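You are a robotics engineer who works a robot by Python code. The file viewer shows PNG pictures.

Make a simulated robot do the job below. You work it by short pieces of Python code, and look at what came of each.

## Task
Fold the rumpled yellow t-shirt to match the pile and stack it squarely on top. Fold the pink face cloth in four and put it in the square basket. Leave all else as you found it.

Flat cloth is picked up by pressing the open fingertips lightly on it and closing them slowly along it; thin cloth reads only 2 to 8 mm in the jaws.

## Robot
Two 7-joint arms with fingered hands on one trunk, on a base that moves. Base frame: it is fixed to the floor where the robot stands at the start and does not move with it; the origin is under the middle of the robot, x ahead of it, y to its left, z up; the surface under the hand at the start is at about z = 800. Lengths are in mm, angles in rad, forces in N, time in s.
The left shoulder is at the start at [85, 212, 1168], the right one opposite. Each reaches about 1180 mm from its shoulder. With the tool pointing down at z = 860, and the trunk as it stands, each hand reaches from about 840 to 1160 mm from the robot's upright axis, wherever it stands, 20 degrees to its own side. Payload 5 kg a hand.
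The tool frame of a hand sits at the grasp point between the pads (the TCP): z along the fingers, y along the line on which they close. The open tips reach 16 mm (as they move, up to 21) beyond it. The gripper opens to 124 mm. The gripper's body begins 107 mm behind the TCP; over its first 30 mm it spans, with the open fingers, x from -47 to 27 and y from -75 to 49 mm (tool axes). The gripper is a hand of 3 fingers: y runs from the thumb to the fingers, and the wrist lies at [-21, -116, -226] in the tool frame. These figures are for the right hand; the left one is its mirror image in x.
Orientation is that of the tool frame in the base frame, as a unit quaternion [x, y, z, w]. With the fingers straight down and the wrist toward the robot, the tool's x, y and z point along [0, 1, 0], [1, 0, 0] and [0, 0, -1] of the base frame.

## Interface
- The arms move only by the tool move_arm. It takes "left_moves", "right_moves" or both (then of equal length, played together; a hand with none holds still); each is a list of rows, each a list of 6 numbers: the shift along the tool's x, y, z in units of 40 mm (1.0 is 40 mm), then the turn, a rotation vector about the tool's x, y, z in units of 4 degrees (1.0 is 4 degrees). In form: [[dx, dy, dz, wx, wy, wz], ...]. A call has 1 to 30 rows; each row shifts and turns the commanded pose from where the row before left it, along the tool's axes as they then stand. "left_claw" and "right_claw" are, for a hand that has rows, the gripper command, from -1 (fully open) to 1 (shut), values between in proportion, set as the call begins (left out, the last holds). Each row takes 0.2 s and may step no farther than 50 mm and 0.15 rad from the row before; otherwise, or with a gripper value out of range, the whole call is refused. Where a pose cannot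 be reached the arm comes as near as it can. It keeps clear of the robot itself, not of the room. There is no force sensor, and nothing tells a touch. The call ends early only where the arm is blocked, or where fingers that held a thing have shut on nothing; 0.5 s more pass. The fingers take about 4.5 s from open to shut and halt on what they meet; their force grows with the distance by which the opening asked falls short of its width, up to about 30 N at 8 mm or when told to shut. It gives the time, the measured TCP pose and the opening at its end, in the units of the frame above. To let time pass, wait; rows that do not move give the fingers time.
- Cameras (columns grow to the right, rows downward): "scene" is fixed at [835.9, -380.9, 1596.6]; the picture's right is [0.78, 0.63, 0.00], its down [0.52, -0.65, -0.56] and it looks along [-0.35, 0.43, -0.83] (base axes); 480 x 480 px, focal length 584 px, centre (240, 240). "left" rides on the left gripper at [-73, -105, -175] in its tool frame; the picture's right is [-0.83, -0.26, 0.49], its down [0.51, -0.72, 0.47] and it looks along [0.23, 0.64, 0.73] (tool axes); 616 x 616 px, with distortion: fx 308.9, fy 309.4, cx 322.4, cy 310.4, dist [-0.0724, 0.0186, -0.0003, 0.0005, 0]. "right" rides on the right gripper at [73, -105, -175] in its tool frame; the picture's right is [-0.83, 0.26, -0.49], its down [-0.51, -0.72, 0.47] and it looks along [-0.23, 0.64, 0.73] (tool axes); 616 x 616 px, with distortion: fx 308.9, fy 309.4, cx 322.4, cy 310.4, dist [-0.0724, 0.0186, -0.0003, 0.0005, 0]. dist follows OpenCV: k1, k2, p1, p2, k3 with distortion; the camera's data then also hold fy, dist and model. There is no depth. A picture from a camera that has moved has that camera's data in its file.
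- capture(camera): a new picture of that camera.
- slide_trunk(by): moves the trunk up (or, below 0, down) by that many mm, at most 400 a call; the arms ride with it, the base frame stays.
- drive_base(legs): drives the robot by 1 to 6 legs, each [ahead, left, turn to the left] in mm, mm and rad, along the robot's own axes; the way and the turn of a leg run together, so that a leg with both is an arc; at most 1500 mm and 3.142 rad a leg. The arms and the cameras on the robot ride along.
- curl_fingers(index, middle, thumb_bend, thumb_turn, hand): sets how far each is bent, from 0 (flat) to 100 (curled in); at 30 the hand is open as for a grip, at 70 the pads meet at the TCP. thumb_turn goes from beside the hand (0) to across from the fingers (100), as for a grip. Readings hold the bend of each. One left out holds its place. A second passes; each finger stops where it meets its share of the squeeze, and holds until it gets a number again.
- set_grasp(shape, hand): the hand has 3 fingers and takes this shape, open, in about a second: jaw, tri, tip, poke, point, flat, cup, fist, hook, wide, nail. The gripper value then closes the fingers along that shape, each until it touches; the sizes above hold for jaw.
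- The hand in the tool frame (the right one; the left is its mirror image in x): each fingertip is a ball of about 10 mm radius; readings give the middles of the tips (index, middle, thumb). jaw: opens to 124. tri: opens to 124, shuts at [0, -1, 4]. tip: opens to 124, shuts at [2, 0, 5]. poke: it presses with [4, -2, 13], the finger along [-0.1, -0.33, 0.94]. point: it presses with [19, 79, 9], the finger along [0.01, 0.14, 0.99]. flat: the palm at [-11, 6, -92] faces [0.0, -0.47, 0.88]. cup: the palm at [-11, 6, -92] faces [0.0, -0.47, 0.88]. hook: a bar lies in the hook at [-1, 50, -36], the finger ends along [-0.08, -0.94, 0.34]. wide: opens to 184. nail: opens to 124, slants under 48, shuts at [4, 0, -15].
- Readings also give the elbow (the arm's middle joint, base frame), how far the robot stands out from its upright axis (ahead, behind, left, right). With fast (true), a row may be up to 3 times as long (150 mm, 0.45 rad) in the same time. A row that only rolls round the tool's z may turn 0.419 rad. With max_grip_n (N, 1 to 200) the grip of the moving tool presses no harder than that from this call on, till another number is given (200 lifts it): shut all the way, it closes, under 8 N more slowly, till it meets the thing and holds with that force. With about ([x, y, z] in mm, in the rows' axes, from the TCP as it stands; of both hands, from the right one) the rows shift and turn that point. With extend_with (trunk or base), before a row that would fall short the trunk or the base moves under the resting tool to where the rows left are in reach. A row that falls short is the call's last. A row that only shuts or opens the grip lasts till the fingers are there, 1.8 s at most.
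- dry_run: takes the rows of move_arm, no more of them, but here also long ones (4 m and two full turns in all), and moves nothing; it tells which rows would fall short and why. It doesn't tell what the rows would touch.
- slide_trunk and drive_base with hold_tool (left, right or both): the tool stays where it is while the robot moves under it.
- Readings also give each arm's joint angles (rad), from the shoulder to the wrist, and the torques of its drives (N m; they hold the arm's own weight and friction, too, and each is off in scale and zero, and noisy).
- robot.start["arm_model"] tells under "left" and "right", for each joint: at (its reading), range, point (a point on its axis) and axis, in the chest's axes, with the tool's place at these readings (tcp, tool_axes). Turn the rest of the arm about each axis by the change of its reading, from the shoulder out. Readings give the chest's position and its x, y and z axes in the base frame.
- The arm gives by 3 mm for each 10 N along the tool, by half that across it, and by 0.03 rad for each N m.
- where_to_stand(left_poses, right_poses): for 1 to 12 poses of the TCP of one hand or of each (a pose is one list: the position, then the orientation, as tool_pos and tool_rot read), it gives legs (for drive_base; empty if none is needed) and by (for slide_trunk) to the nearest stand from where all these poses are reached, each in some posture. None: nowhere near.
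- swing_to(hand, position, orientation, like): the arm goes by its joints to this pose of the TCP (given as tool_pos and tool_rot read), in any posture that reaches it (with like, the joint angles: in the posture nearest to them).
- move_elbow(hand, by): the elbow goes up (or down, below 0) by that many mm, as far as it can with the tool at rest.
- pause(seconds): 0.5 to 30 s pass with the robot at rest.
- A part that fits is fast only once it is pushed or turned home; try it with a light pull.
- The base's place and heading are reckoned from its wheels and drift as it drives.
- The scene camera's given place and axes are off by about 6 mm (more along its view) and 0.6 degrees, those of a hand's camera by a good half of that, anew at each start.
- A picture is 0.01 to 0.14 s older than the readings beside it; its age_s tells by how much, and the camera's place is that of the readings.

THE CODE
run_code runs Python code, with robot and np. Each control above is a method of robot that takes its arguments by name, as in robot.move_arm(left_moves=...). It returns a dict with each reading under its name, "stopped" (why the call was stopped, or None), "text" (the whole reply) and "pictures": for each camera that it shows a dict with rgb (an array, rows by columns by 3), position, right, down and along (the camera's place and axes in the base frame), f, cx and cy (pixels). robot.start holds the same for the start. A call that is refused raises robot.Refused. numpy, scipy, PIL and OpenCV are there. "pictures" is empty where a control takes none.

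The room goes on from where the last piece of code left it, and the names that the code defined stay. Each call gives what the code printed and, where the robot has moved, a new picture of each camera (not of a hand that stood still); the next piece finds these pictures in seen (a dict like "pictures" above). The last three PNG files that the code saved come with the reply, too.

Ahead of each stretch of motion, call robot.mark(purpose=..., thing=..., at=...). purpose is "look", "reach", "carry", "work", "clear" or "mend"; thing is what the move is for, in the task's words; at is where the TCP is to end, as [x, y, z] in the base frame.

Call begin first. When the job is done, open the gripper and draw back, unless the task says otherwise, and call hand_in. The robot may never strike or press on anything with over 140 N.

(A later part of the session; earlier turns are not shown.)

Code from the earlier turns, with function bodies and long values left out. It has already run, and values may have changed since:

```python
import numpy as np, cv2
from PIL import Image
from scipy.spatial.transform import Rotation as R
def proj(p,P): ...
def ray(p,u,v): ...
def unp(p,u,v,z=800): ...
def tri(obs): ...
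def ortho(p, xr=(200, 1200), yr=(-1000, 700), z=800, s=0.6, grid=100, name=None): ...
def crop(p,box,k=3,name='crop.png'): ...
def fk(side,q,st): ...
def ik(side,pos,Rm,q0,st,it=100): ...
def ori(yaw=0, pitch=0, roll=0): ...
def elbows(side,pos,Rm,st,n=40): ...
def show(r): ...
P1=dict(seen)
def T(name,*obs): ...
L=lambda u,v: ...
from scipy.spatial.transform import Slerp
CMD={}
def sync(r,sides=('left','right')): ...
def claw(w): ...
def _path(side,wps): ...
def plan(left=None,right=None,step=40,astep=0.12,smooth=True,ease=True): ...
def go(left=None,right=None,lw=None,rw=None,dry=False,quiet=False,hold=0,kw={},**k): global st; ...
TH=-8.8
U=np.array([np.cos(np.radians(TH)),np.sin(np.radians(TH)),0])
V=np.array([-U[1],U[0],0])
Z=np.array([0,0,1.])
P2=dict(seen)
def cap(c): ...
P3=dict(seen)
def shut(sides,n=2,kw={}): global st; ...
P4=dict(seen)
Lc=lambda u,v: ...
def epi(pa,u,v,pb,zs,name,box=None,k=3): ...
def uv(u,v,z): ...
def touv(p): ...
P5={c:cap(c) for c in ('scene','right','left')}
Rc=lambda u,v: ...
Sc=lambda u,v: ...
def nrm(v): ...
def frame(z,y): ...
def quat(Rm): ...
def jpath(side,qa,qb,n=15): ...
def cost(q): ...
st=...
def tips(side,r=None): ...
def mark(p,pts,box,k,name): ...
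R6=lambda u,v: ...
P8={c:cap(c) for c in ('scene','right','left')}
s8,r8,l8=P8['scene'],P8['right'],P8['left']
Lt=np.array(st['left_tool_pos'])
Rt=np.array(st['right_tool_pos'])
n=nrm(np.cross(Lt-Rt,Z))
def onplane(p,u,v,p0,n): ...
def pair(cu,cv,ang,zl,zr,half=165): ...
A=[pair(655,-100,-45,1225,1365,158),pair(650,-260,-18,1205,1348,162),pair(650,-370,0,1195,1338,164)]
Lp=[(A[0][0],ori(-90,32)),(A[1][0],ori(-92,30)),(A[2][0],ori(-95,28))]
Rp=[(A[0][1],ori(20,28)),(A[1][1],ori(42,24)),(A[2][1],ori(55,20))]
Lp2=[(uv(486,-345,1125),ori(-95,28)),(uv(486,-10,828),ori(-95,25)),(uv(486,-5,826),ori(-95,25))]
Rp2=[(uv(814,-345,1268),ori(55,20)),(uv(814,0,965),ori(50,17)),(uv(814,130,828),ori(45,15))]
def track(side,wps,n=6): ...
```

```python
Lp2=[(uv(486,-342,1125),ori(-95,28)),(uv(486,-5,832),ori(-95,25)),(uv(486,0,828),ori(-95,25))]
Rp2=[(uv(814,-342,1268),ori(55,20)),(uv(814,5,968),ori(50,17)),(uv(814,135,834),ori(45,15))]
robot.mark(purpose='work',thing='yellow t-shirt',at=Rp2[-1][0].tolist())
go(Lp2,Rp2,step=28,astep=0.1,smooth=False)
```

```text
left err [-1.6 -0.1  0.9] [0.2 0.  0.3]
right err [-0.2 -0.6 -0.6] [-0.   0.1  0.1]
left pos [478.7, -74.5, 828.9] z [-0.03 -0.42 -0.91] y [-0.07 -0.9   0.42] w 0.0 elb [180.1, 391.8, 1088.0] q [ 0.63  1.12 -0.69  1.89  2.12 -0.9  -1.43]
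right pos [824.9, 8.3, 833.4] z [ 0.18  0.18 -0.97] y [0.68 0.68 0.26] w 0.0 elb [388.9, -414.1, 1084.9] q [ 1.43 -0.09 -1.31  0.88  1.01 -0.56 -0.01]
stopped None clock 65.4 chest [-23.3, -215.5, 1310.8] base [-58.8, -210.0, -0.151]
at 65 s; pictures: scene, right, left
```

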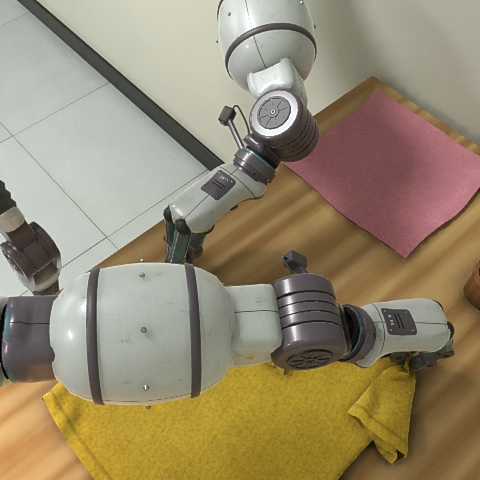

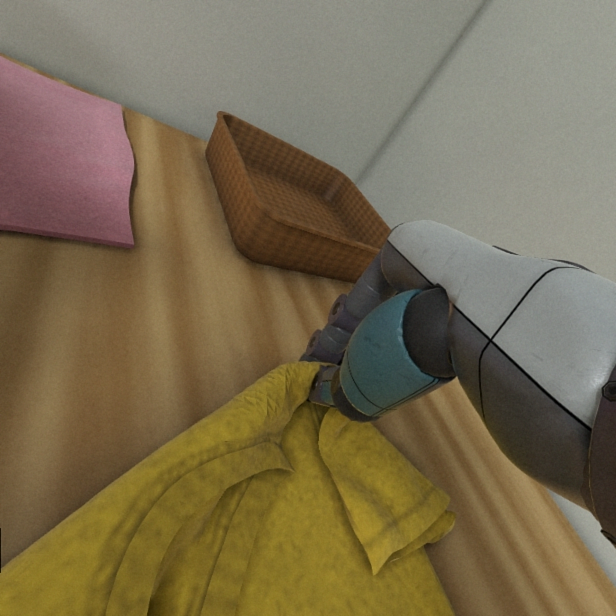

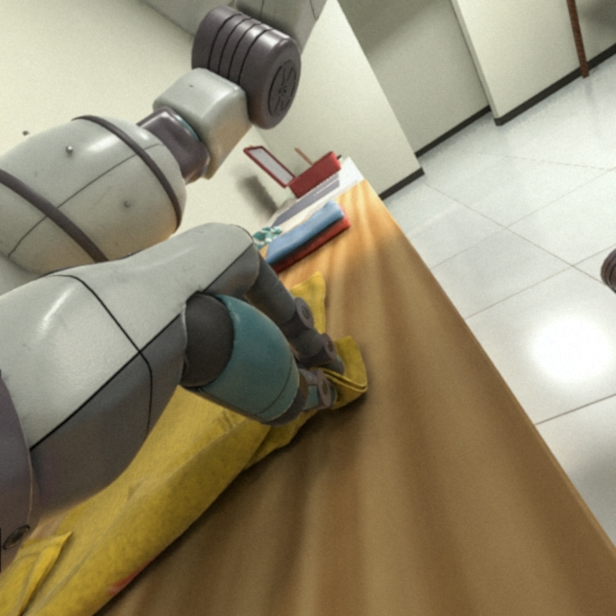

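```python
def orthoT(p,ur=(350,1000),vr=(-450,300),z=803,s=1.3,grid=50,name=None,pts=()):
    W=int((vr[1]-vr[0])*s);H=int((ur[1]-ur[0])*s)
    Uu=ur[1]-(np.arange(H)+.5)/s; Vv=vr[1]-(np.arange(W)+.5)/s
    a,b=np.meshgrid(Uu,Vv,indexing='ij');G=a[...,None]*U+b[...,None]*V+z*Z
    q=np.nan_to_num(proj(p,G),nan=-10).astype(np.float32)
    im=cv2.remap(np.ascontiguousarray(p['rgb']),q[...,0],q[...,1],cv2.INTER_CUBIC)
    ov=im.copy()
    us=range(int(np.ceil(ur[0]/grid)*grid),int(ur[1])+1,grid);vs=range(int(np.ceil(vr[0]/grid)*grid),int(vr[1])+1,grid)
    for x in us: r=int((ur[1]-x)*s); cv2.line(ov,(0,r),(W,r),(255,255,255),1)
    for y in vs: c=int((vr[1]-y)*s); cv2.line(ov,(c,0),(c,H),(255,255,255),1)
    im=cv2.addWeighted(ov,.22,im,.78,0)
    for x in us: cv2.putText(im,str(x),(2,int((ur[1]-x)*s)-2),0,.4,(0,255,255),1)
    for y in vs: cv2.putText(im,str(y),(int((vr[1]-y)*s)+2,12),0,.4,(0,255,255),1)
    for i,X in enumerate(pts):
        c=(int((vr[1]-X[1])*s),int((ur[1]-X[0])*s));cv2.drawMarker(im,c,(0,0,255),0,10,1);cv2.putText(im,str(i),(c[0]+4,c[1]-4),0,.45,(0,0,255),1)
    if name: Image.fromarray(im).save(name)
    return im
def setw(lw=None,rw=None,n=1):
    global st
    a={}
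    for s,w in (('left',lw),('right',rw)):
        if w is not None: a[s+'_moves']=[[0.]*6]*n;a[s+'_claw']=claw(w)
    st=robot.move_arm(**a);return st
P9=dict(seen)
robot.mark(purpose='clear',thing='yellow t-shirt',at=uv(500,10,940).tolist())
setw(lw=30)
go([(uv(486,15,875),ori(-92,20)),(uv(500,10,940),ori(-75,5))],step=30)
P10={c:cap(c) for c in ('scene','right','left')}
for c in P10: orthoT(P10[c],name=f'o_{c}.png')
```

```text
left err [-1.8  0.1  0.2] [0.1 0.1 0.2]
left pos [493.8, -66.5, 940.2] z [ 0.02 -0.08 -1.  ] y [ 0.26 -0.96  0.08] w 31.4 elb [206.1, 417.1, 1171.0] q [ 0.9   1.26 -0.78  2.2   1.51 -0.88 -0.43]
right pos [824.8, 9.1, 833.3] z [ 0.18  0.18 -0.97] y [0.68 0.69 0.26] w 0.0 elb [389.0, -414.0, 1083.9] q [ 1.43 -0.09 -1.31  0.88  1.01 -0.57 -0.01]
stopped None clock 68.2 chest [-23.0, -215.1, 1310.2] base [-58.8, -209.9, -0.151]
at 68 s; pictures: scene, left, o_scene.png, o_right.png, o_left.png
```

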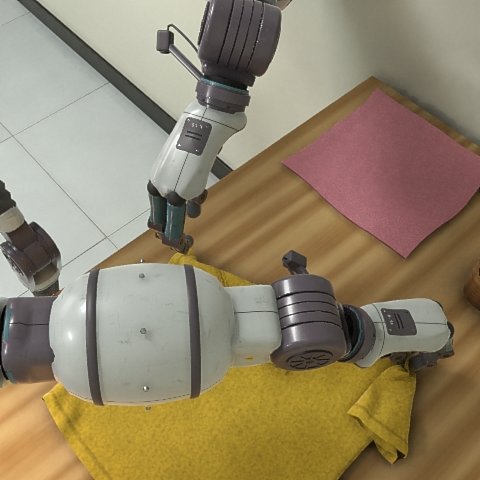

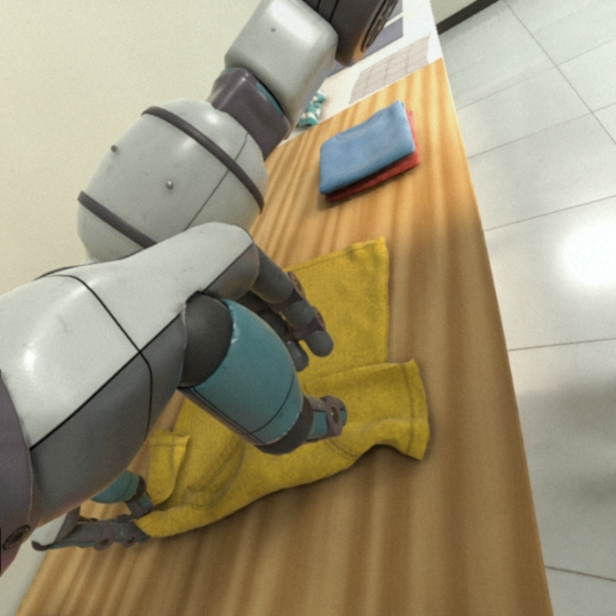

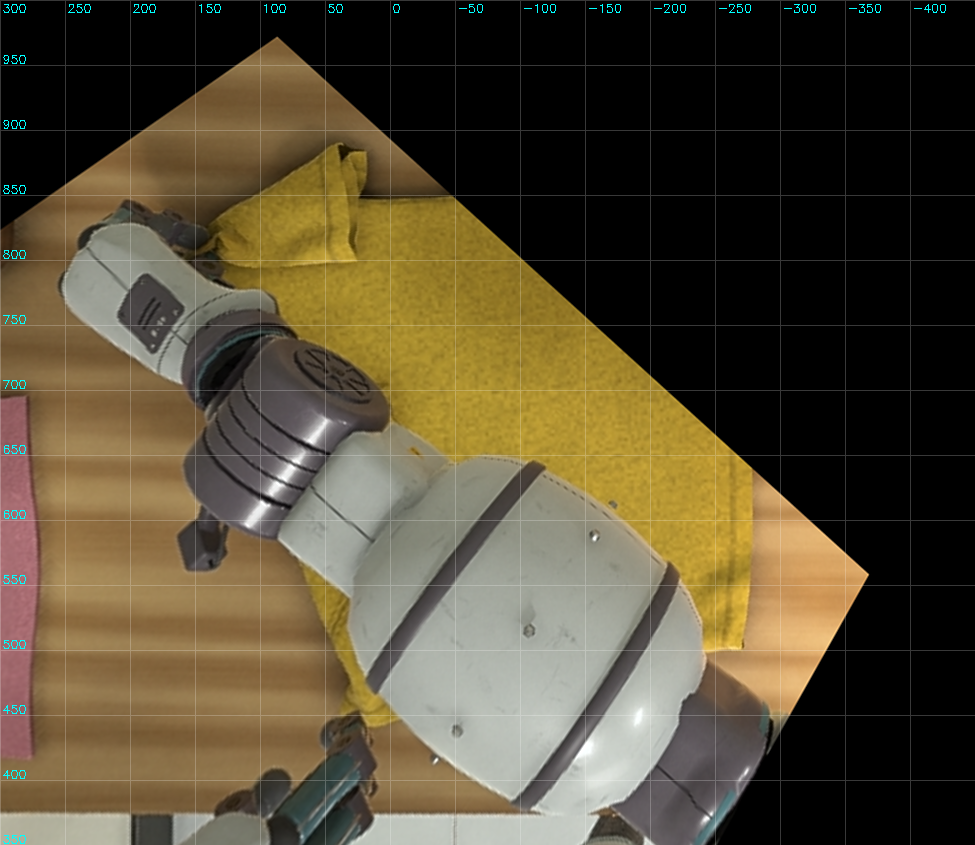

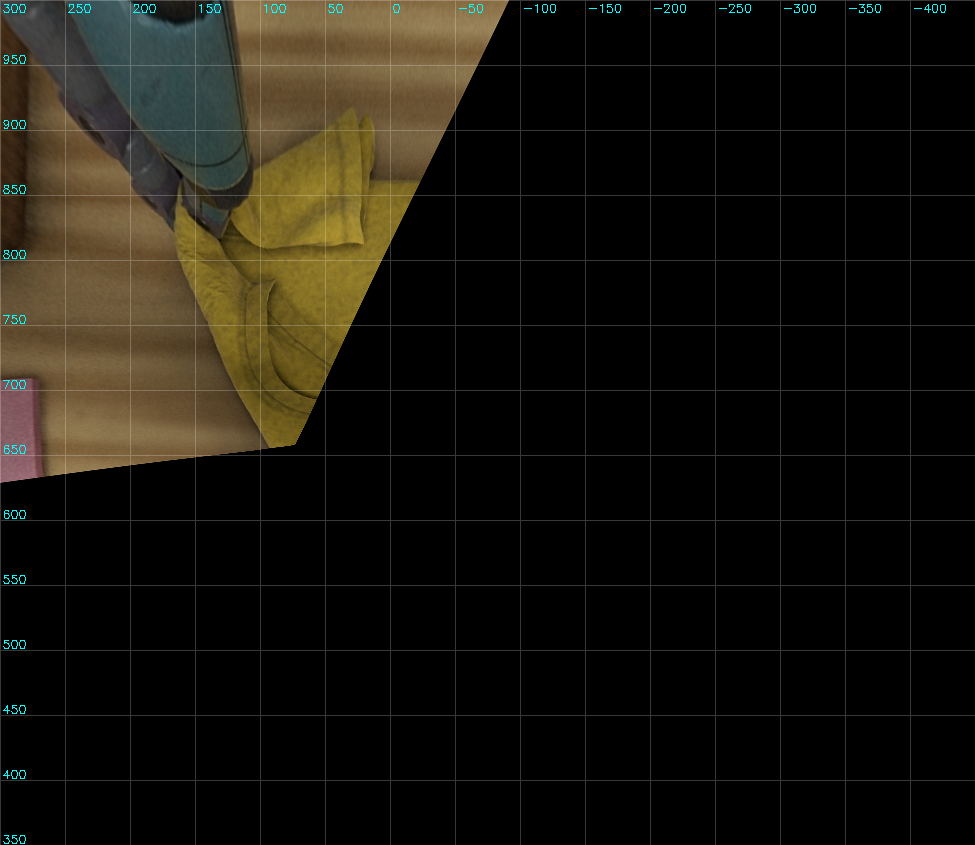

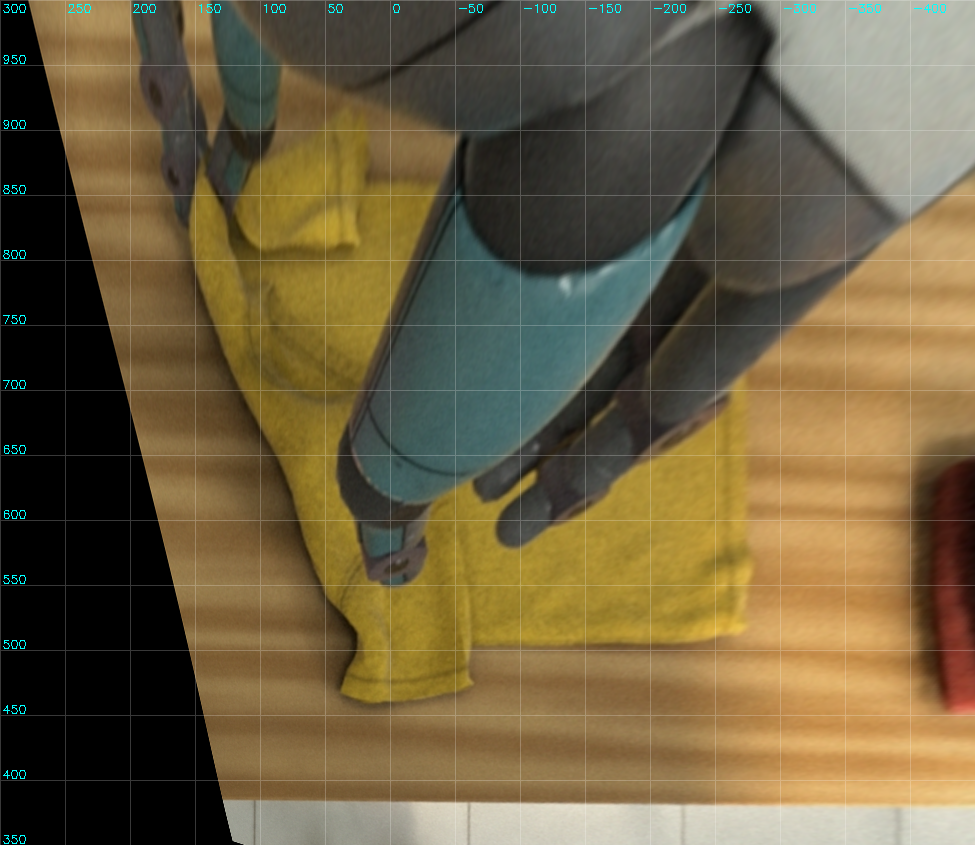

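```python
def orthoraw(p,ur,vr,z,s=1.0):
    W=int((vr[1]-vr[0])*s);H=int((ur[1]-ur[0])*s)
    a,b=np.meshgrid(ur[1]-(np.arange(H)+.5)/s,vr[1]-(np.arange(W)+.5)/s,indexing='ij');G=a[...,None]*U+b[...,None]*V+z*Z
    q=np.nan_to_num(proj(p,G),nan=-10).astype(np.float32)
    return cv2.remap(np.ascontiguousarray(p['rgb']),q[...,0],q[...,1],cv2.INTER_LINEAR)
def woodmask(im):
    h=cv2.cvtColor(im,cv2.COLOR_RGB2HSV).astype(int)
    m=(h[...,0]>=12)&(h[...,0]<=21)&(h[...,1]>70)&(h[...,1]<185)&(h[...,2]>70)
    return cv2.erode(cv2.morphologyEx(m.astype(np.uint8),cv2.MORPH_CLOSE,np.ones((3,3))),np.ones((21,21)))>0
def hp(im):
    g=np.log(im.astype(np.float32).mean(2)+5);return cv2.GaussianBlur(g,(0,0),1.5)-cv2.GaussianBlur(g,(0,0),7)
def sweep(pa,pb,ur=(390,1080),vr=(-420,270)):
    out=[]
    for z in np.arange(780,830,2.):
        a=orthoraw(pa,ur,vr,z);b=orthoraw(pb,ur,vr,z);m=woodmask(a)&woodmask(b)
        if m.sum()<3000: return None
        out.append((np.corrcoef(hp(a)[m],hp(b)[m])[0,1],z,int(m.sum())))
    return max(out)
for n,a,b in [('l1-l2',P1['left'],P2['left']),('l1-l3',P1['left'],P3['left']),('l2-l3',P2['left'],P3['left']),('l9-l10',P9['left'],P10['left']),('l3-l10',P3['left'],P10['left']),('l1-l10',P1['left'],P10['left']),('l8-l10',P8['left'],P10['left']),('r1-r2',P1['right'],P2['right']),('r2-r5',P2['right'],P5['right']),('r4-r5',P4['right'],P5['right']),('r4-r9',P4['right'],P9['right']),('r5-r9',P5['right'],P9['right'])]:
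    print(n,sweep(a,b),touv(a['position']).round(),touv(b['position']).round())
```

```text
l1-l2 (np.float64(0.8184303298532866), np.float64(806.0), 151816) [ 541. -147. 1283.] [ 674. -213. 1160.]
l1-l3 (np.float64(0.7203422322137345), np.float64(800.0), 104152) [ 541. -147. 1283.] [ 767. -234. 1039.]
l2-l3 (np.float64(0.7392040036696489), np.float64(800.0), 97990) [ 674. -213. 1160.] [ 767. -234. 1039.]
l9-l10 (np.float64(0.8425554221676853), np.float64(790.0), 66129) [399. 163. 943.] [ 382.   89. 1106.]
l3-l10 (np.float64(0.4597522566597255), np.float64(802.0), 31244) [ 767. -234. 1039.] [ 382.   89. 1106.]
l1-l10 (np.float64(0.7560031198010871), np.float64(806.0), 34780) [ 541. -147. 1283.] [ 382.   89. 1106.]
l8-l10 (np.float64(0.8221960157416429), np.float64(794.0), 83010) [ 509.  349. 1323.] [ 382.   89. 1106.]
r1-r2 (np.float64(0.9066455934616071), np.float64(784.0), 175644) [ 454. -497. 1355.] [ 393. -475. 1271.]
r2-r5 (np.float64(0.7679985685440298), np.float64(812.0), 203258) [ 393. -475. 1271.] [ 625. -493. 1110.]
r4-r5 (np.float64(0.8801006588991133), np.float64(806.0), 255883) [ 400. -479. 1230.] [ 625. -493. 1110.]
r4-r9 (np.float64(0.7660593329272344), np.float64(800.0), 52082) [ 400. -479. 1230.] [668.  59. 976.]
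r5-r9 (np.float64(0.6647818775791974), np.float64(800.0), 42157) [ 625. -493. 1110.] [668.  59. 976.]
at 68 s; pictures: none, as the robot has not moved
```

```python
from scipy.optimize import least_squares
from scipy.ndimage import map_coordinates
def corr(p,x):
    B=np.array([p['right'],p['down'],p['along']]).T
    B2=B@R.from_rotvec(np.radians(x[:3])).as_matrix()
    q=dict(p);q['right'],q['down'],q['along']=B2.T;q['position']=p['position']+B@x[3:6];return q
UR,VR=(385,1080),(-420,540)
def mask2(im):
    h=cv2.cvtColor(im,cv2.COLOR_RGB2HSV).astype(int)
    wood=(h[...,0]>=13)&(h[...,0]<=21)&(h[...,1]>70)&(h[...,1]<185)&(h[...,2]>70)
    pink=((h[...,0]>=165)|(h[...,0]<=4))&(h[...,1]>60)&(h[...,1]<150)&(h[...,2]>90)
    m=cv2.morphologyEx((wood|pink).astype(np.uint8),cv2.MORPH_CLOSE,np.ones((7,7)))
    m[:310,:300]=0
    return cv2.erode(m,np.ones((25,25)))>0
PIC=[('left',P[ 'left']) for P in (P1,P2,P3,P8,P9,P10)]+[('right',P['right']) for P in (P1,P2,P4,P5,P9)]+[('scene',P['scene']) for P in (P1,P4,P5)]
def prep(p,sig):
    im=orthoraw(p,UR,VR,800);m=mask2(im)
    f=im.astype(np.float32)+5
    g=np.log(f[...,1]);h=cv2.GaussianBlur(g,(0,0),sig)-cv2.GaussianBlur(g,(0,0),9)
    h=np.tanh(h/(2*h[m].std()))
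    return h,m
gu,gv=np.meshgrid(np.arange(UR[0]+5,UR[1]-5,4.1),np.arange(VR[0]+5,VR[1]-5,7.3),indexing='ij');gu=gu.ravel();gv=gv.ravel()
CI={'left':0,'right':6,'scene':12}
def warp(c,p,x):
    q=corr(p,x[CI[c]:CI[c]+6]);G=gu[:,None]*U+gv[:,None]*V+(800+x[18])*Z
    d=(G-q['position'])@np.array([q['right'],q['down'],q['along']]).T
    d=d@np.array([p['right'],p['down'],p['along']])
    X=p['position']+d*((800-p['position'][2])/d[:,2])[:,None]
    return np.array([UR[1]-X@U-.5,VR[1]-X@V-.5])
x=np.zeros(19);sig0=np.array(([.35]*3+[3]*3)*2+[.6]*3+[6,6,10]+[10.])
for sg in (4,2.5):
    H=[prep(p,sg) for c,p in PIC]
    M=np.array([map_coordinates(h[1].astype(np.float32),warp(c,p,x),order=0)>.5 for (c,p),h in zip(PIC,H)])
    M&=(M.sum(0)>=2)
    def res(x):
        Vv=np.array([map_coordinates(h[0],warp(c,p,x),order=1) for (c,p),h in zip(PIC,H)])*M
        mu=Vv.sum(0)/np.maximum(1,M.sum(0))
        return np.r_[(Vv-mu)[M]*0.6,x/sig0]
    def jac(x):
        return np.array([(res(x+np.eye(19)[i]*sig0[i]*.05)-res(x-np.eye(19)[i]*sig0[i]*.05))/(sig0[i]*.1) for i in range(19)]).T
    r0_=res(x);o=least_squares(res,x,jac=jac,x_scale=sig0,max_nfev=12);x=o.x
    print(sg,(r0_**2).sum(),2*o.cost,x.round(2))
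XC=x.copy()
```

```text
4 3566.215958799161 832.0944627323473 [ 0.07 -0.03 -0.43  1.72 -1.65 -4.28  0.32 -0.05 -0.57 -5.59  2.68 -5.88 -0.73  0.46 -0.07 -7.25 -4.58  2.86 -2.37]
2.5 997.6407234170641 945.7652479784462 [  0.18  -0.06  -0.42   3.98   0.35  -5.29   0.32   0.    -0.61  -7.86   3.56  -7.4   -0.68   0.65  -0.11 -11.65  -3.45   1.88  -4.7 ]
at 68 s; pictures: none, as the robot has not moved
```

```python
XC=np.array([0.07,-0.03,-0.43,1.72,-1.65,-4.28,0.32,-0.05,-0.57,-5.59,2.68,-5.88,-0.73,0.46,-0.07,-7.25,-4.58,2.86,-2.37])
ZT=797.6
def cc(c,p): return corr(p,XC[CI[c]:CI[c]+6])
def capc(c): return cc(c,cap(c))
def oT(yaw=0,pitch=0,roll=0): return ori(yaw+TH,pitch,roll)
l10=cc('left',P10['left'])
for u,v in [(414,360),(422,459),(384,238),(388,362)]: print(touv(unp(l10,u,v,ZT+5)).round())
robot.mark(purpose='reach',thing='yellow t-shirt',at=uv(484,-42,815).tolist())
go([(uv(484,-42,850),oT(-98,0))],lw=40,step=30)
p=capc('left');orthoT(p,(420,640),(-160,80),ZT+5,4,20,'c1.png',[touv(t) for t in tips('left')])
print(st['left_joint torques'])
```

```text
[469. -64. 803.]
[463.  37. 803.]
[ 512. -274.  803.]
[499. -65. 803.]
left err [-2.4 -0.1  0.6] [-0.1  0.2  0.2]
left pos [469.5, -115.7, 850.6] z [-0. -0. -1.] y [-0.28 -0.96  0.  ] w 39.3 elb [264.1, 347.1, 1085.0] q [ 0.97  1.   -0.91  2.03  1.58 -1.18 -0.95]
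right pos [824.6, 9.2, 833.8] z [ 0.18  0.18 -0.97] y [0.68 0.69 0.26] w 0.0 elb [389.0, -414.0, 1083.9] q [ 1.43 -0.09 -1.31  0.88  1.01 -0.57 -0.01]
stopped None clock 69.9 chest [-23.5, -214.9, 1310.3] base [-58.9, -209.9, -0.151]
[25.06, 18.84, 17.47, 8.25, 1.2, 0.57, 0.02]
at 70 s; pictures: scene, left, c1.png
```

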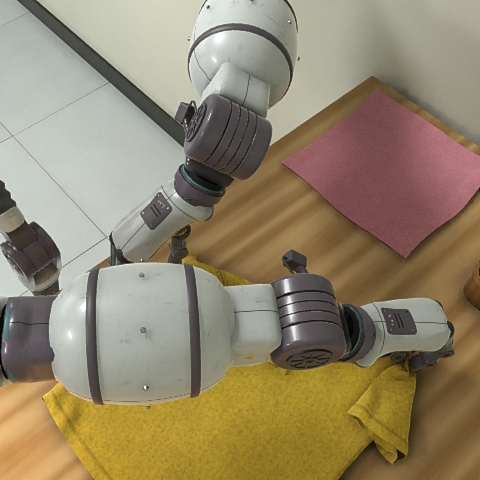

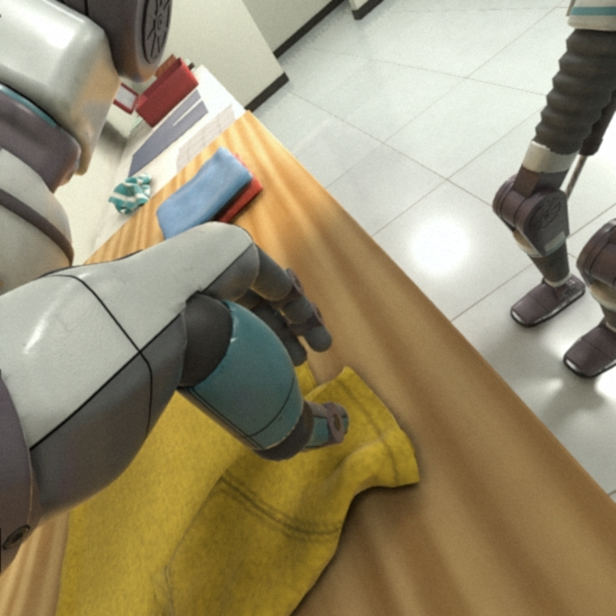

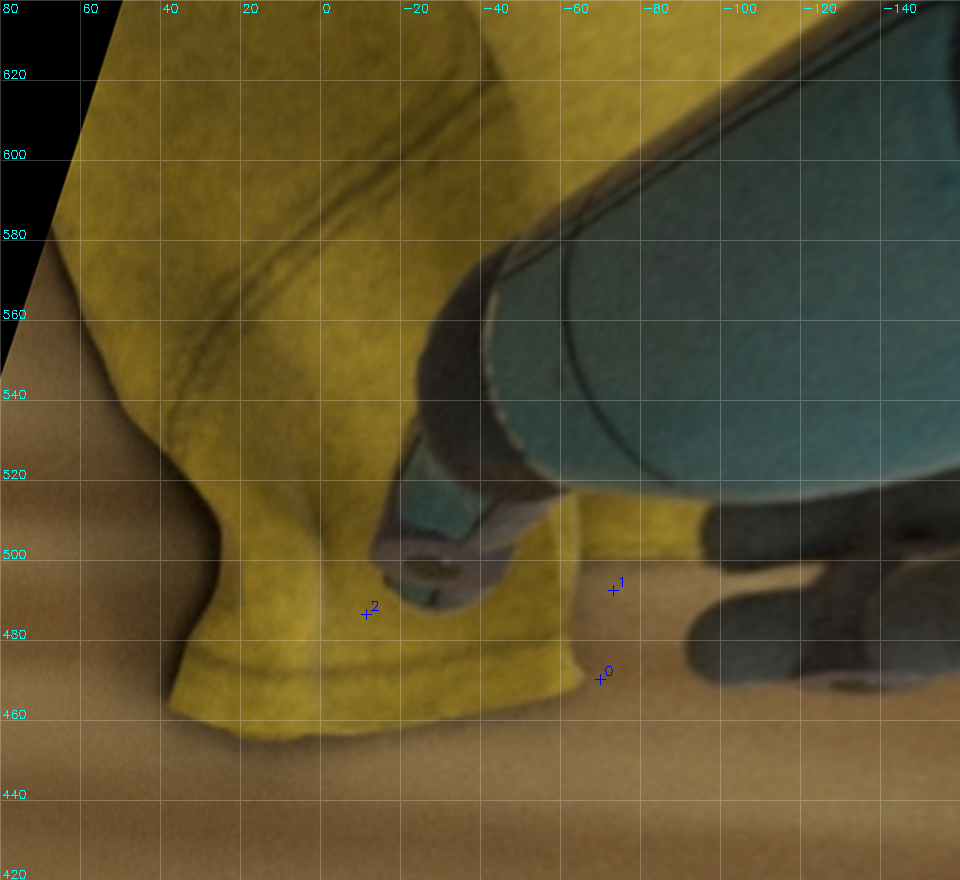

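```python
def resync(sides=('left','right')):
    for s in sides: CMD[s]=(np.array(st[s+'_tool_pos'],float),CMD[s][1])
def force(side,tau0):
    T_,R_,pts,axs=fk(side,st[side+'_joint angles'],st)
    J=np.cross(axs,T_-pts)/1000
    return np.linalg.lstsq(J,-(np.array(st[side+'_joint torques'])-tau0),rcond=None)[0]
resync(['left'])
robot.mark(purpose='reach',thing='yellow t-shirt',at=uv(480,-49,812).tolist())
go([uv(480,-49,822)],step=15,quiet=True);tau=np.array(st['left_joint torques']);print(st['left_tool_pos'],st['left_fingertips'])
for z in (818,815,812,809,806):
    go([uv(480,-49,z)],quiet=True);F=force('left',tau)
    print(z,st['left_tool_pos'],F.round(1),st['left_fingertips'],st['left_joint torques'])
    if F[2]>5 or st['left_tool_pos'][2]-z>1.8: break
```

```text
[466.8, -122.3, 822.2] [[-7.6, 29.0, 4.2], [14.9, 29.1, 5.0], [0.4, -31.2, 3.6]]
818 [466.8, -122.5, 817.7] [-1.7 -0.2  0. ] [[-7.6, 29.0, 4.2], [14.9, 29.1, 5.0], [0.4, -31.2, 3.6]] [25.48, 18.67, 17.7, 7.93, 0.96, 0.68, -0.01]
815 [467.4, -122.0, 815.0] [-0.3 -0.7 -0.8] [[-7.6, 29.0, 4.2], [14.9, 29.1, 5.0], [0.4, -31.2, 3.6]] [25.66, 18.9, 16.76, 8.58, 1.08, 0.47, -0.02]
812 [467.6, -121.7, 813.7] [-0.8  1.8  4.2] [[-7.6, 29.0, 4.2], [14.9, 29.1, 5.0], [0.3, -31.5, 2.8]] [23.39, 17.35, 15.6, 7.75, 0.69, 0.43, -0.02]
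809 [467.3, -121.9, 813.0] [-1.1  2.5 10.2] [[-7.6, 29.0, 4.2], [14.9, 29.1, 5.0], [0.3, -31.5, 2.8]] [21.44, 17.21, 12.83, 6.27, 0.18, 0.36, -0.16]
at 73 s; pictures: scene, left
```

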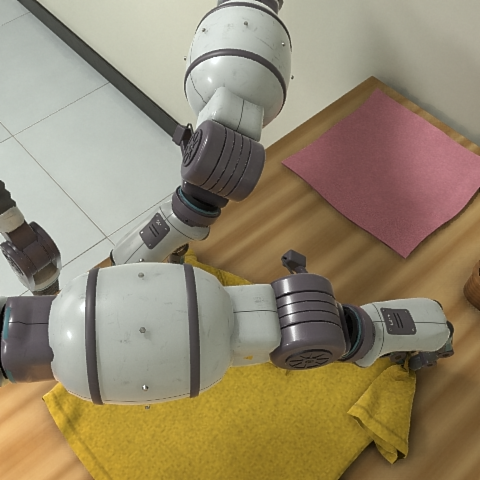

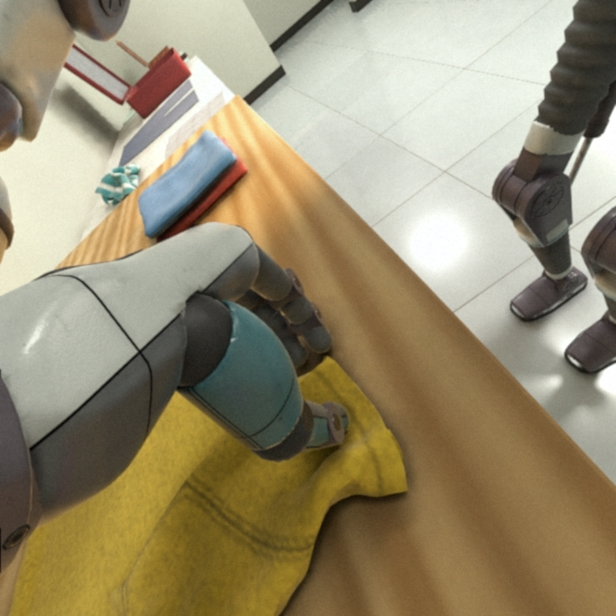

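```python
robot.mark(purpose='reach',thing='yellow t-shirt',at=uv(480,-49,811).tolist())
go([uv(480,-49,811)],lw=0,hold=8,quiet=True)
print(st['left_gripper_width'],st['left_fingertips'],st['left_tool_pos'],force('left',tau))
crop(cap('left'),(240,290,440,520),4,'c1.png')
```

```text
0.0 [[-7.9, 4.1, 4.6], [15.1, 1.5, 5.2], [0.5, -13.7, 5.2]] [467.3, -122.0, 814.1] [-1.02  1.45  8.11]
at 75 s; pictures: scene, left, c1.png
```

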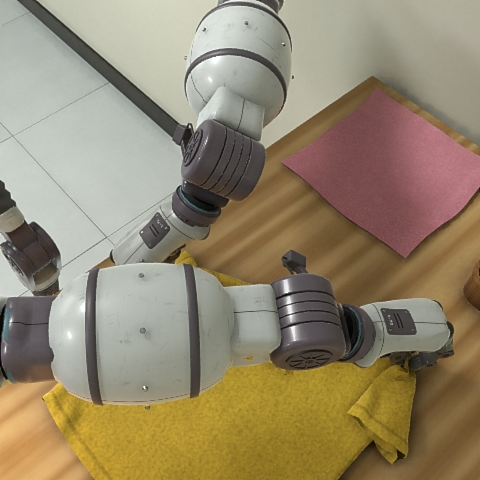

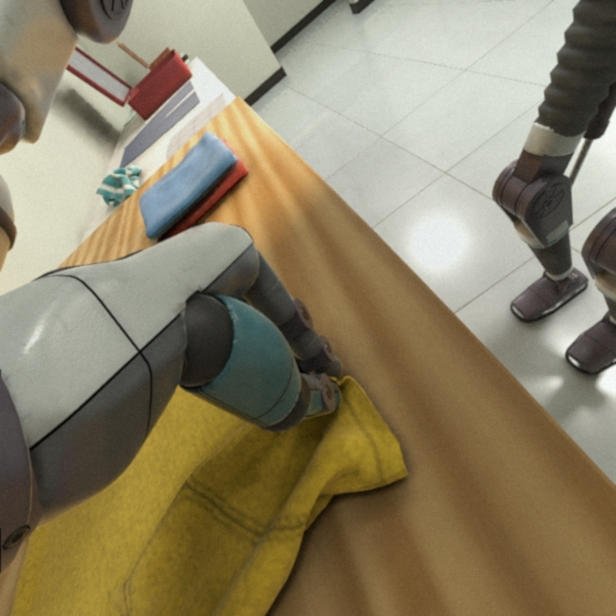

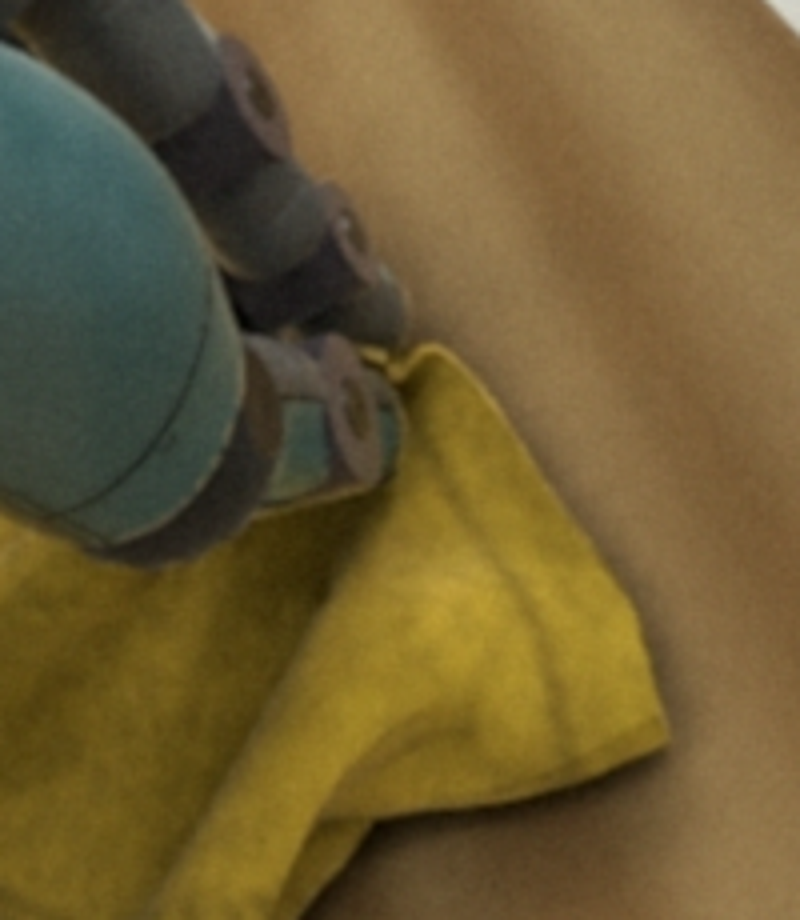

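```python
Lp=[(uv(476,-35,870),oT(-98,0)),(uv(452,45,925),oT(-90,0)),(uv(440,125,885),oT(-80,0)),(uv(428,135,835),oT(-72,0))]
go(Lp,dry=True)
robot.mark(purpose='work',thing='yellow t-shirt',at=Lp[-1][0].tolist())
go(Lp,step=22)
P11={c:capc(c) for c in ('scene','right','left')}
for c in P11: orthoT(P11[c],z=804,name=f'o_{c}.png')
```

```text
9 rows: every row is in reach
left fingertips at the last pose, as now bent (base frame): [[437.0, 61.0, 830.0], [458.0, 66.0, 830.0], [442.0, 78.0, 831.0]]
left err [ 0.1  0.4 -0.1] [0.1 0.2 0.1]
left pos [443.7, 68.3, 834.9] z [-0.  0. -1.] y [ 0.16 -0.99 -0.  ] w 0.0 elb [145.0, 453.0, 1245.1] q [ 0.68  1.48 -0.84  2.1   1.77 -0.7  -0.95]
right pos [825.0, 8.9, 833.4] z [ 0.18  0.18 -0.97] y [0.68 0.69 0.26] w 0.0 elb [389.0, -414.0, 1083.9] q [ 1.43 -0.09 -1.31  0.88  1.01 -0.57 -0.01]
stopped None clock 80.1 chest [-23.0, -215.1, 1310.4] base [-58.9, -209.9, -0.151]
at 80 s; pictures: scene, left, o_scene.png, o_right.png, o_left.png
```

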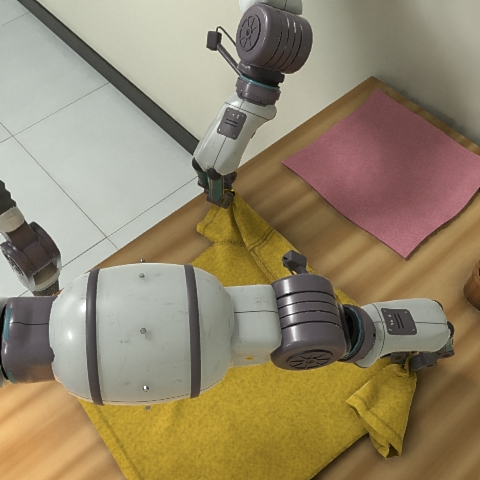

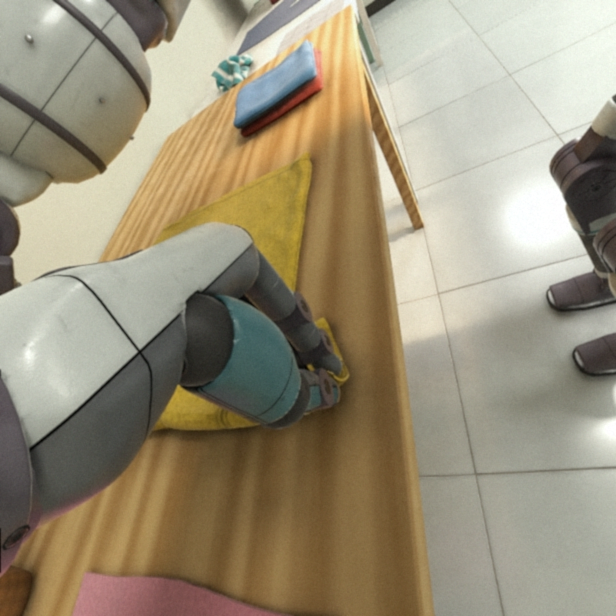

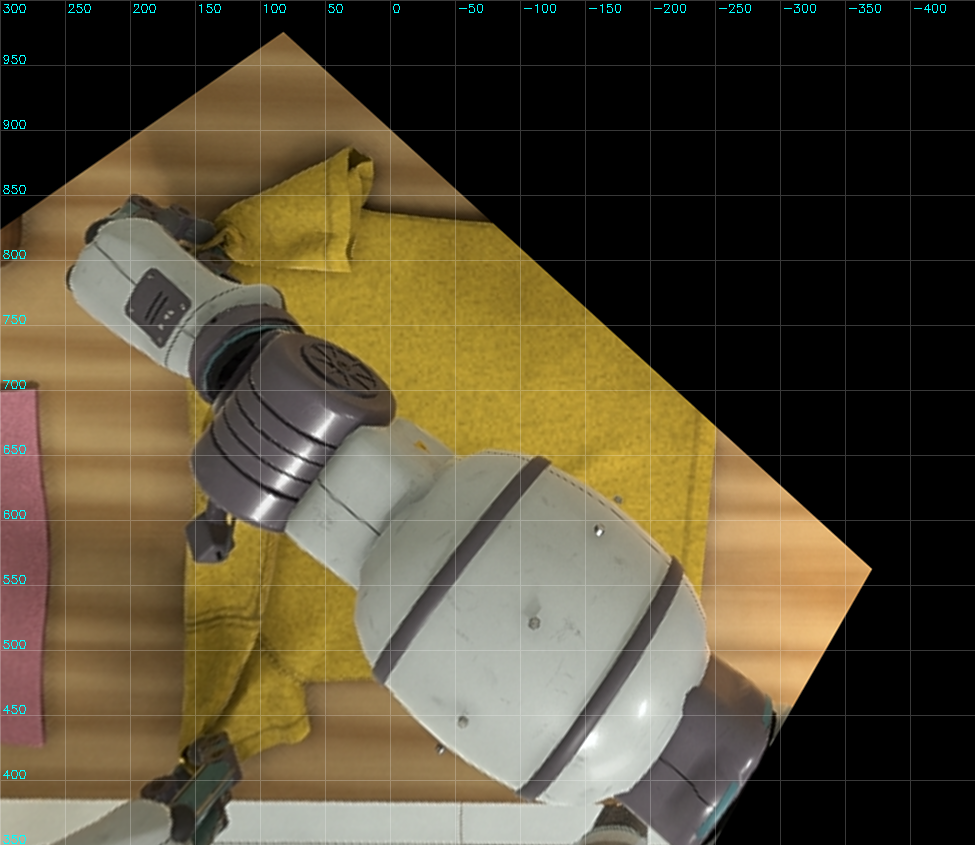

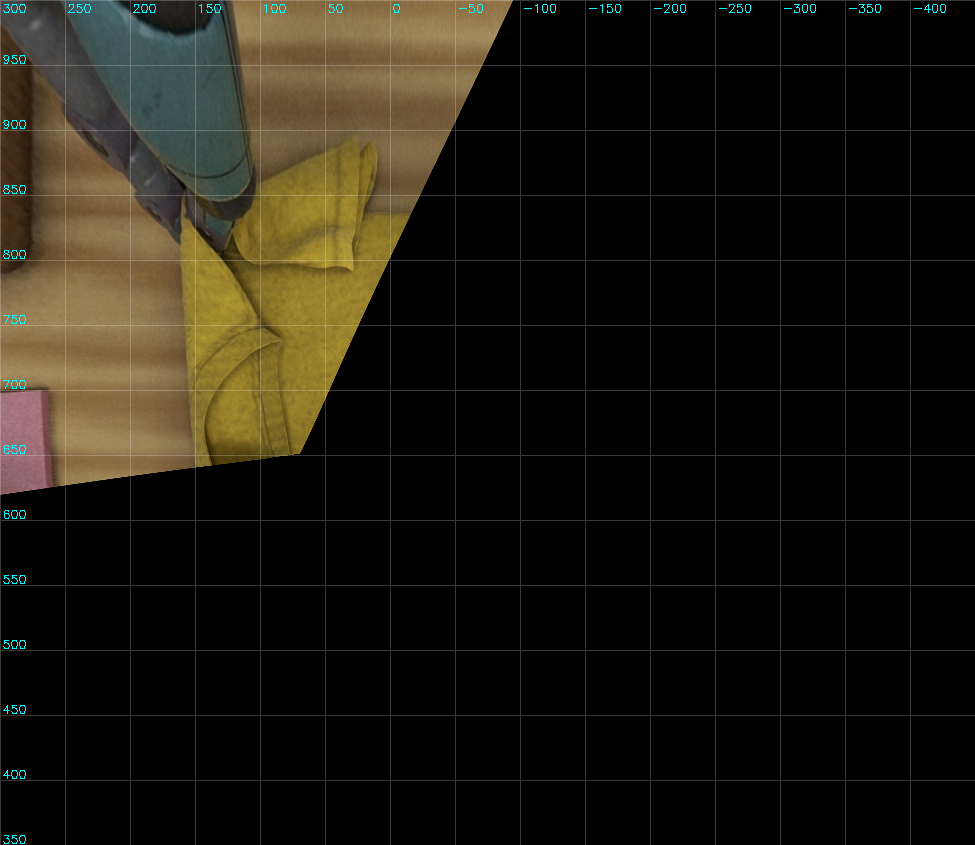

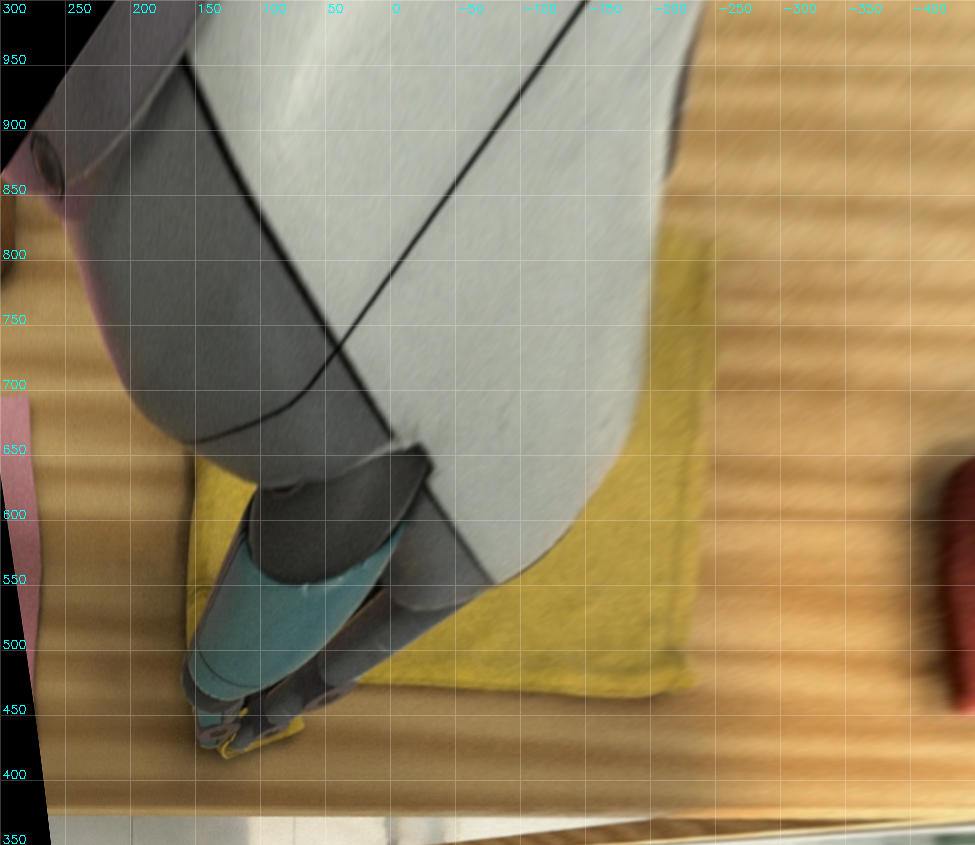

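```python
robot.mark(purpose='reach',thing='yellow t-shirt',at=uv(690,70,885).tolist())
setw(rw=26)
resync(['right'])
go(right=[(uv(808,138,880),ori(48,12)),(uv(700,60,890),oT(80,0))],step=30)
P12={c:capc(c) for c in ('scene','right','left')}
orthoT(P12['right'],(480,920),(-40,260),806,2.5,20,'c1.png')
crop(P12['right'],(0,300,420,616),2,'c2.png')
```

```text
right err [-0.1  0.1  0.7] [-0.1 -0.1  0.2]
left pos [443.8, 68.6, 834.9] z [-0.  0. -1.] y [ 0.16 -0.99 -0.  ] w 0.0 elb [145.0, 453.0, 1245.1] q [ 0.68  1.48 -0.84  2.1   1.77 -0.7  -0.95]
right pos [700.8, -47.7, 890.7] z [ 0. -0. -1.] y [ 0.32  0.95 -0.  ] w 26.1 elb [410.8, -511.1, 1154.0] q [ 1.61  0.1  -1.49  1.24  1.45 -0.89 -0.34]
stopped None clock 83.5 chest [-22.8, -214.8, 1310.3] base [-58.8, -209.9, -0.151]
at 84 s; pictures: scene, right, c1.png, c2.png
```

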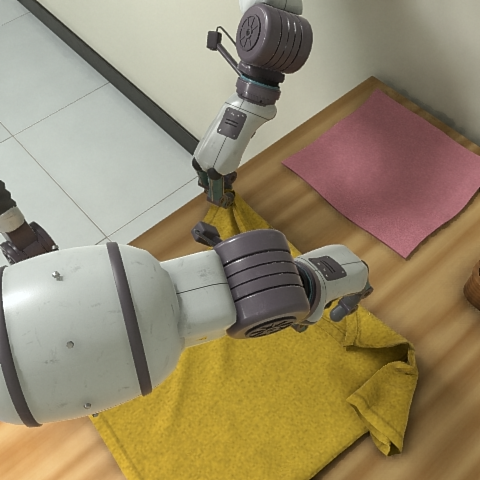

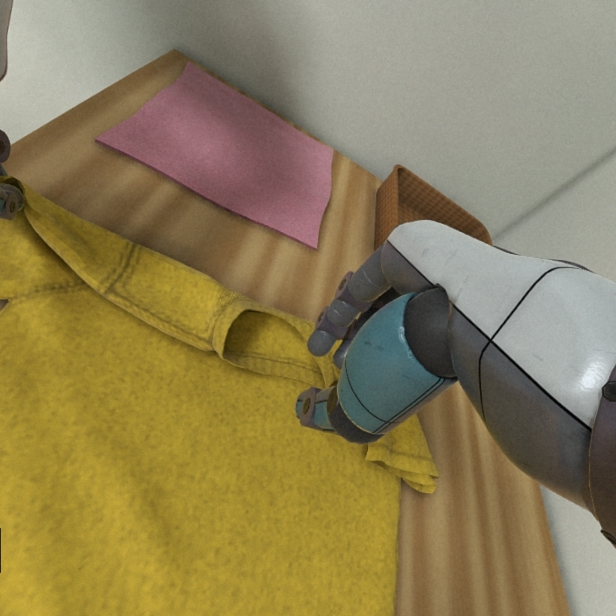

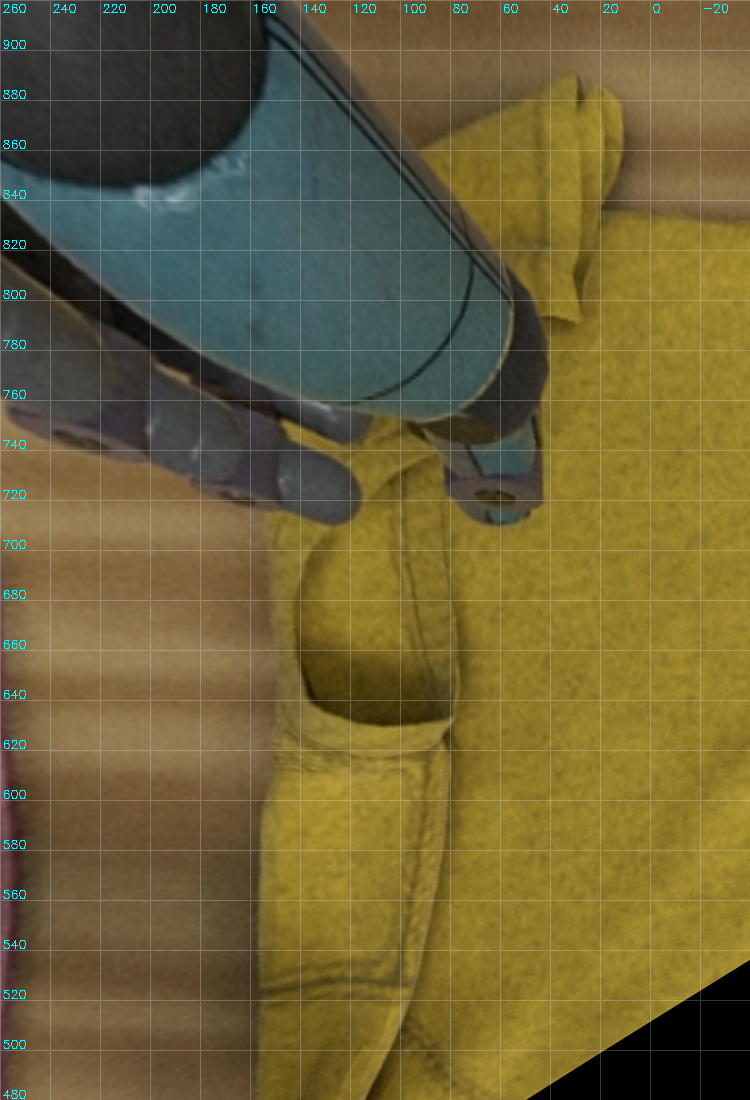

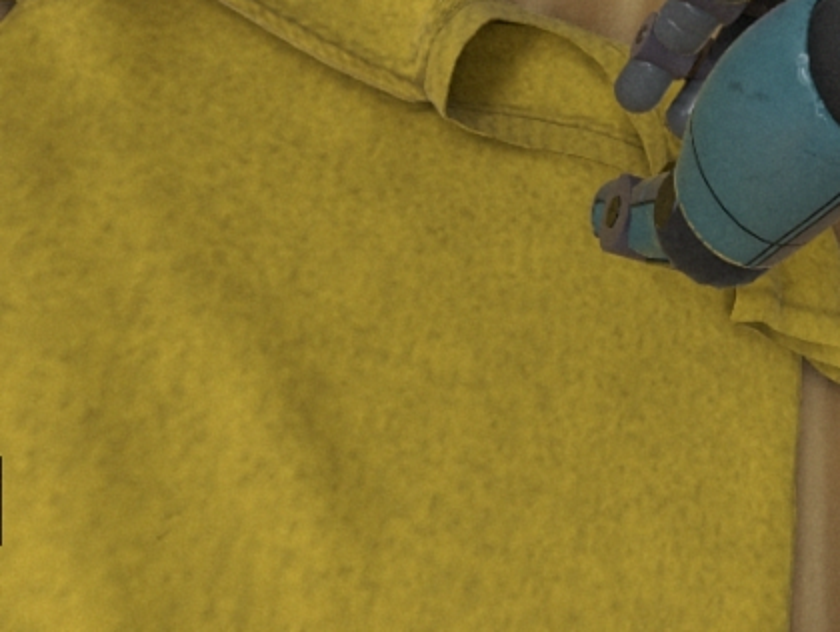

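```python
resync(['right'])
robot.mark(purpose='reach',thing='yellow t-shirt',at=uv(618,88,820).tolist())
go(right=[(uv(618,85,850),oT(85,0))],rw=36,step=25)
P13={c:capc(c) for c in ('scene','right')}
crop(P13['right'],(180,280,420,480),4,'c1.png');crop(P12['right'],(90,220,340,400),4,'c2.png')
```

```text
right err [ 0.6 -0.6  0.2] [-0.1 -0.1 -0.3]
left pos [443.7, 68.3, 835.4] z [-0.  0. -1.] y [ 0.16 -0.99 -0.  ] w 0.0 elb [145.0, 453.0, 1245.1] q [ 0.68  1.48 -0.84  2.1   1.77 -0.7  -0.95]
right pos [624.3, -11.1, 850.2] z [ 0. -0. -1.] y [ 0.24  0.97 -0.  ] w 33.7 elb [401.1, -512.0, 1127.0] q [ 1.56  0.11 -1.55  1.39  1.36 -0.85 -0.25]
stopped None clock 84.9 chest [-22.9, -215.3, 1309.5] base [-58.9, -209.9, -0.151]
at 85 s; pictures: scene, right, c1.png, c2.png
```

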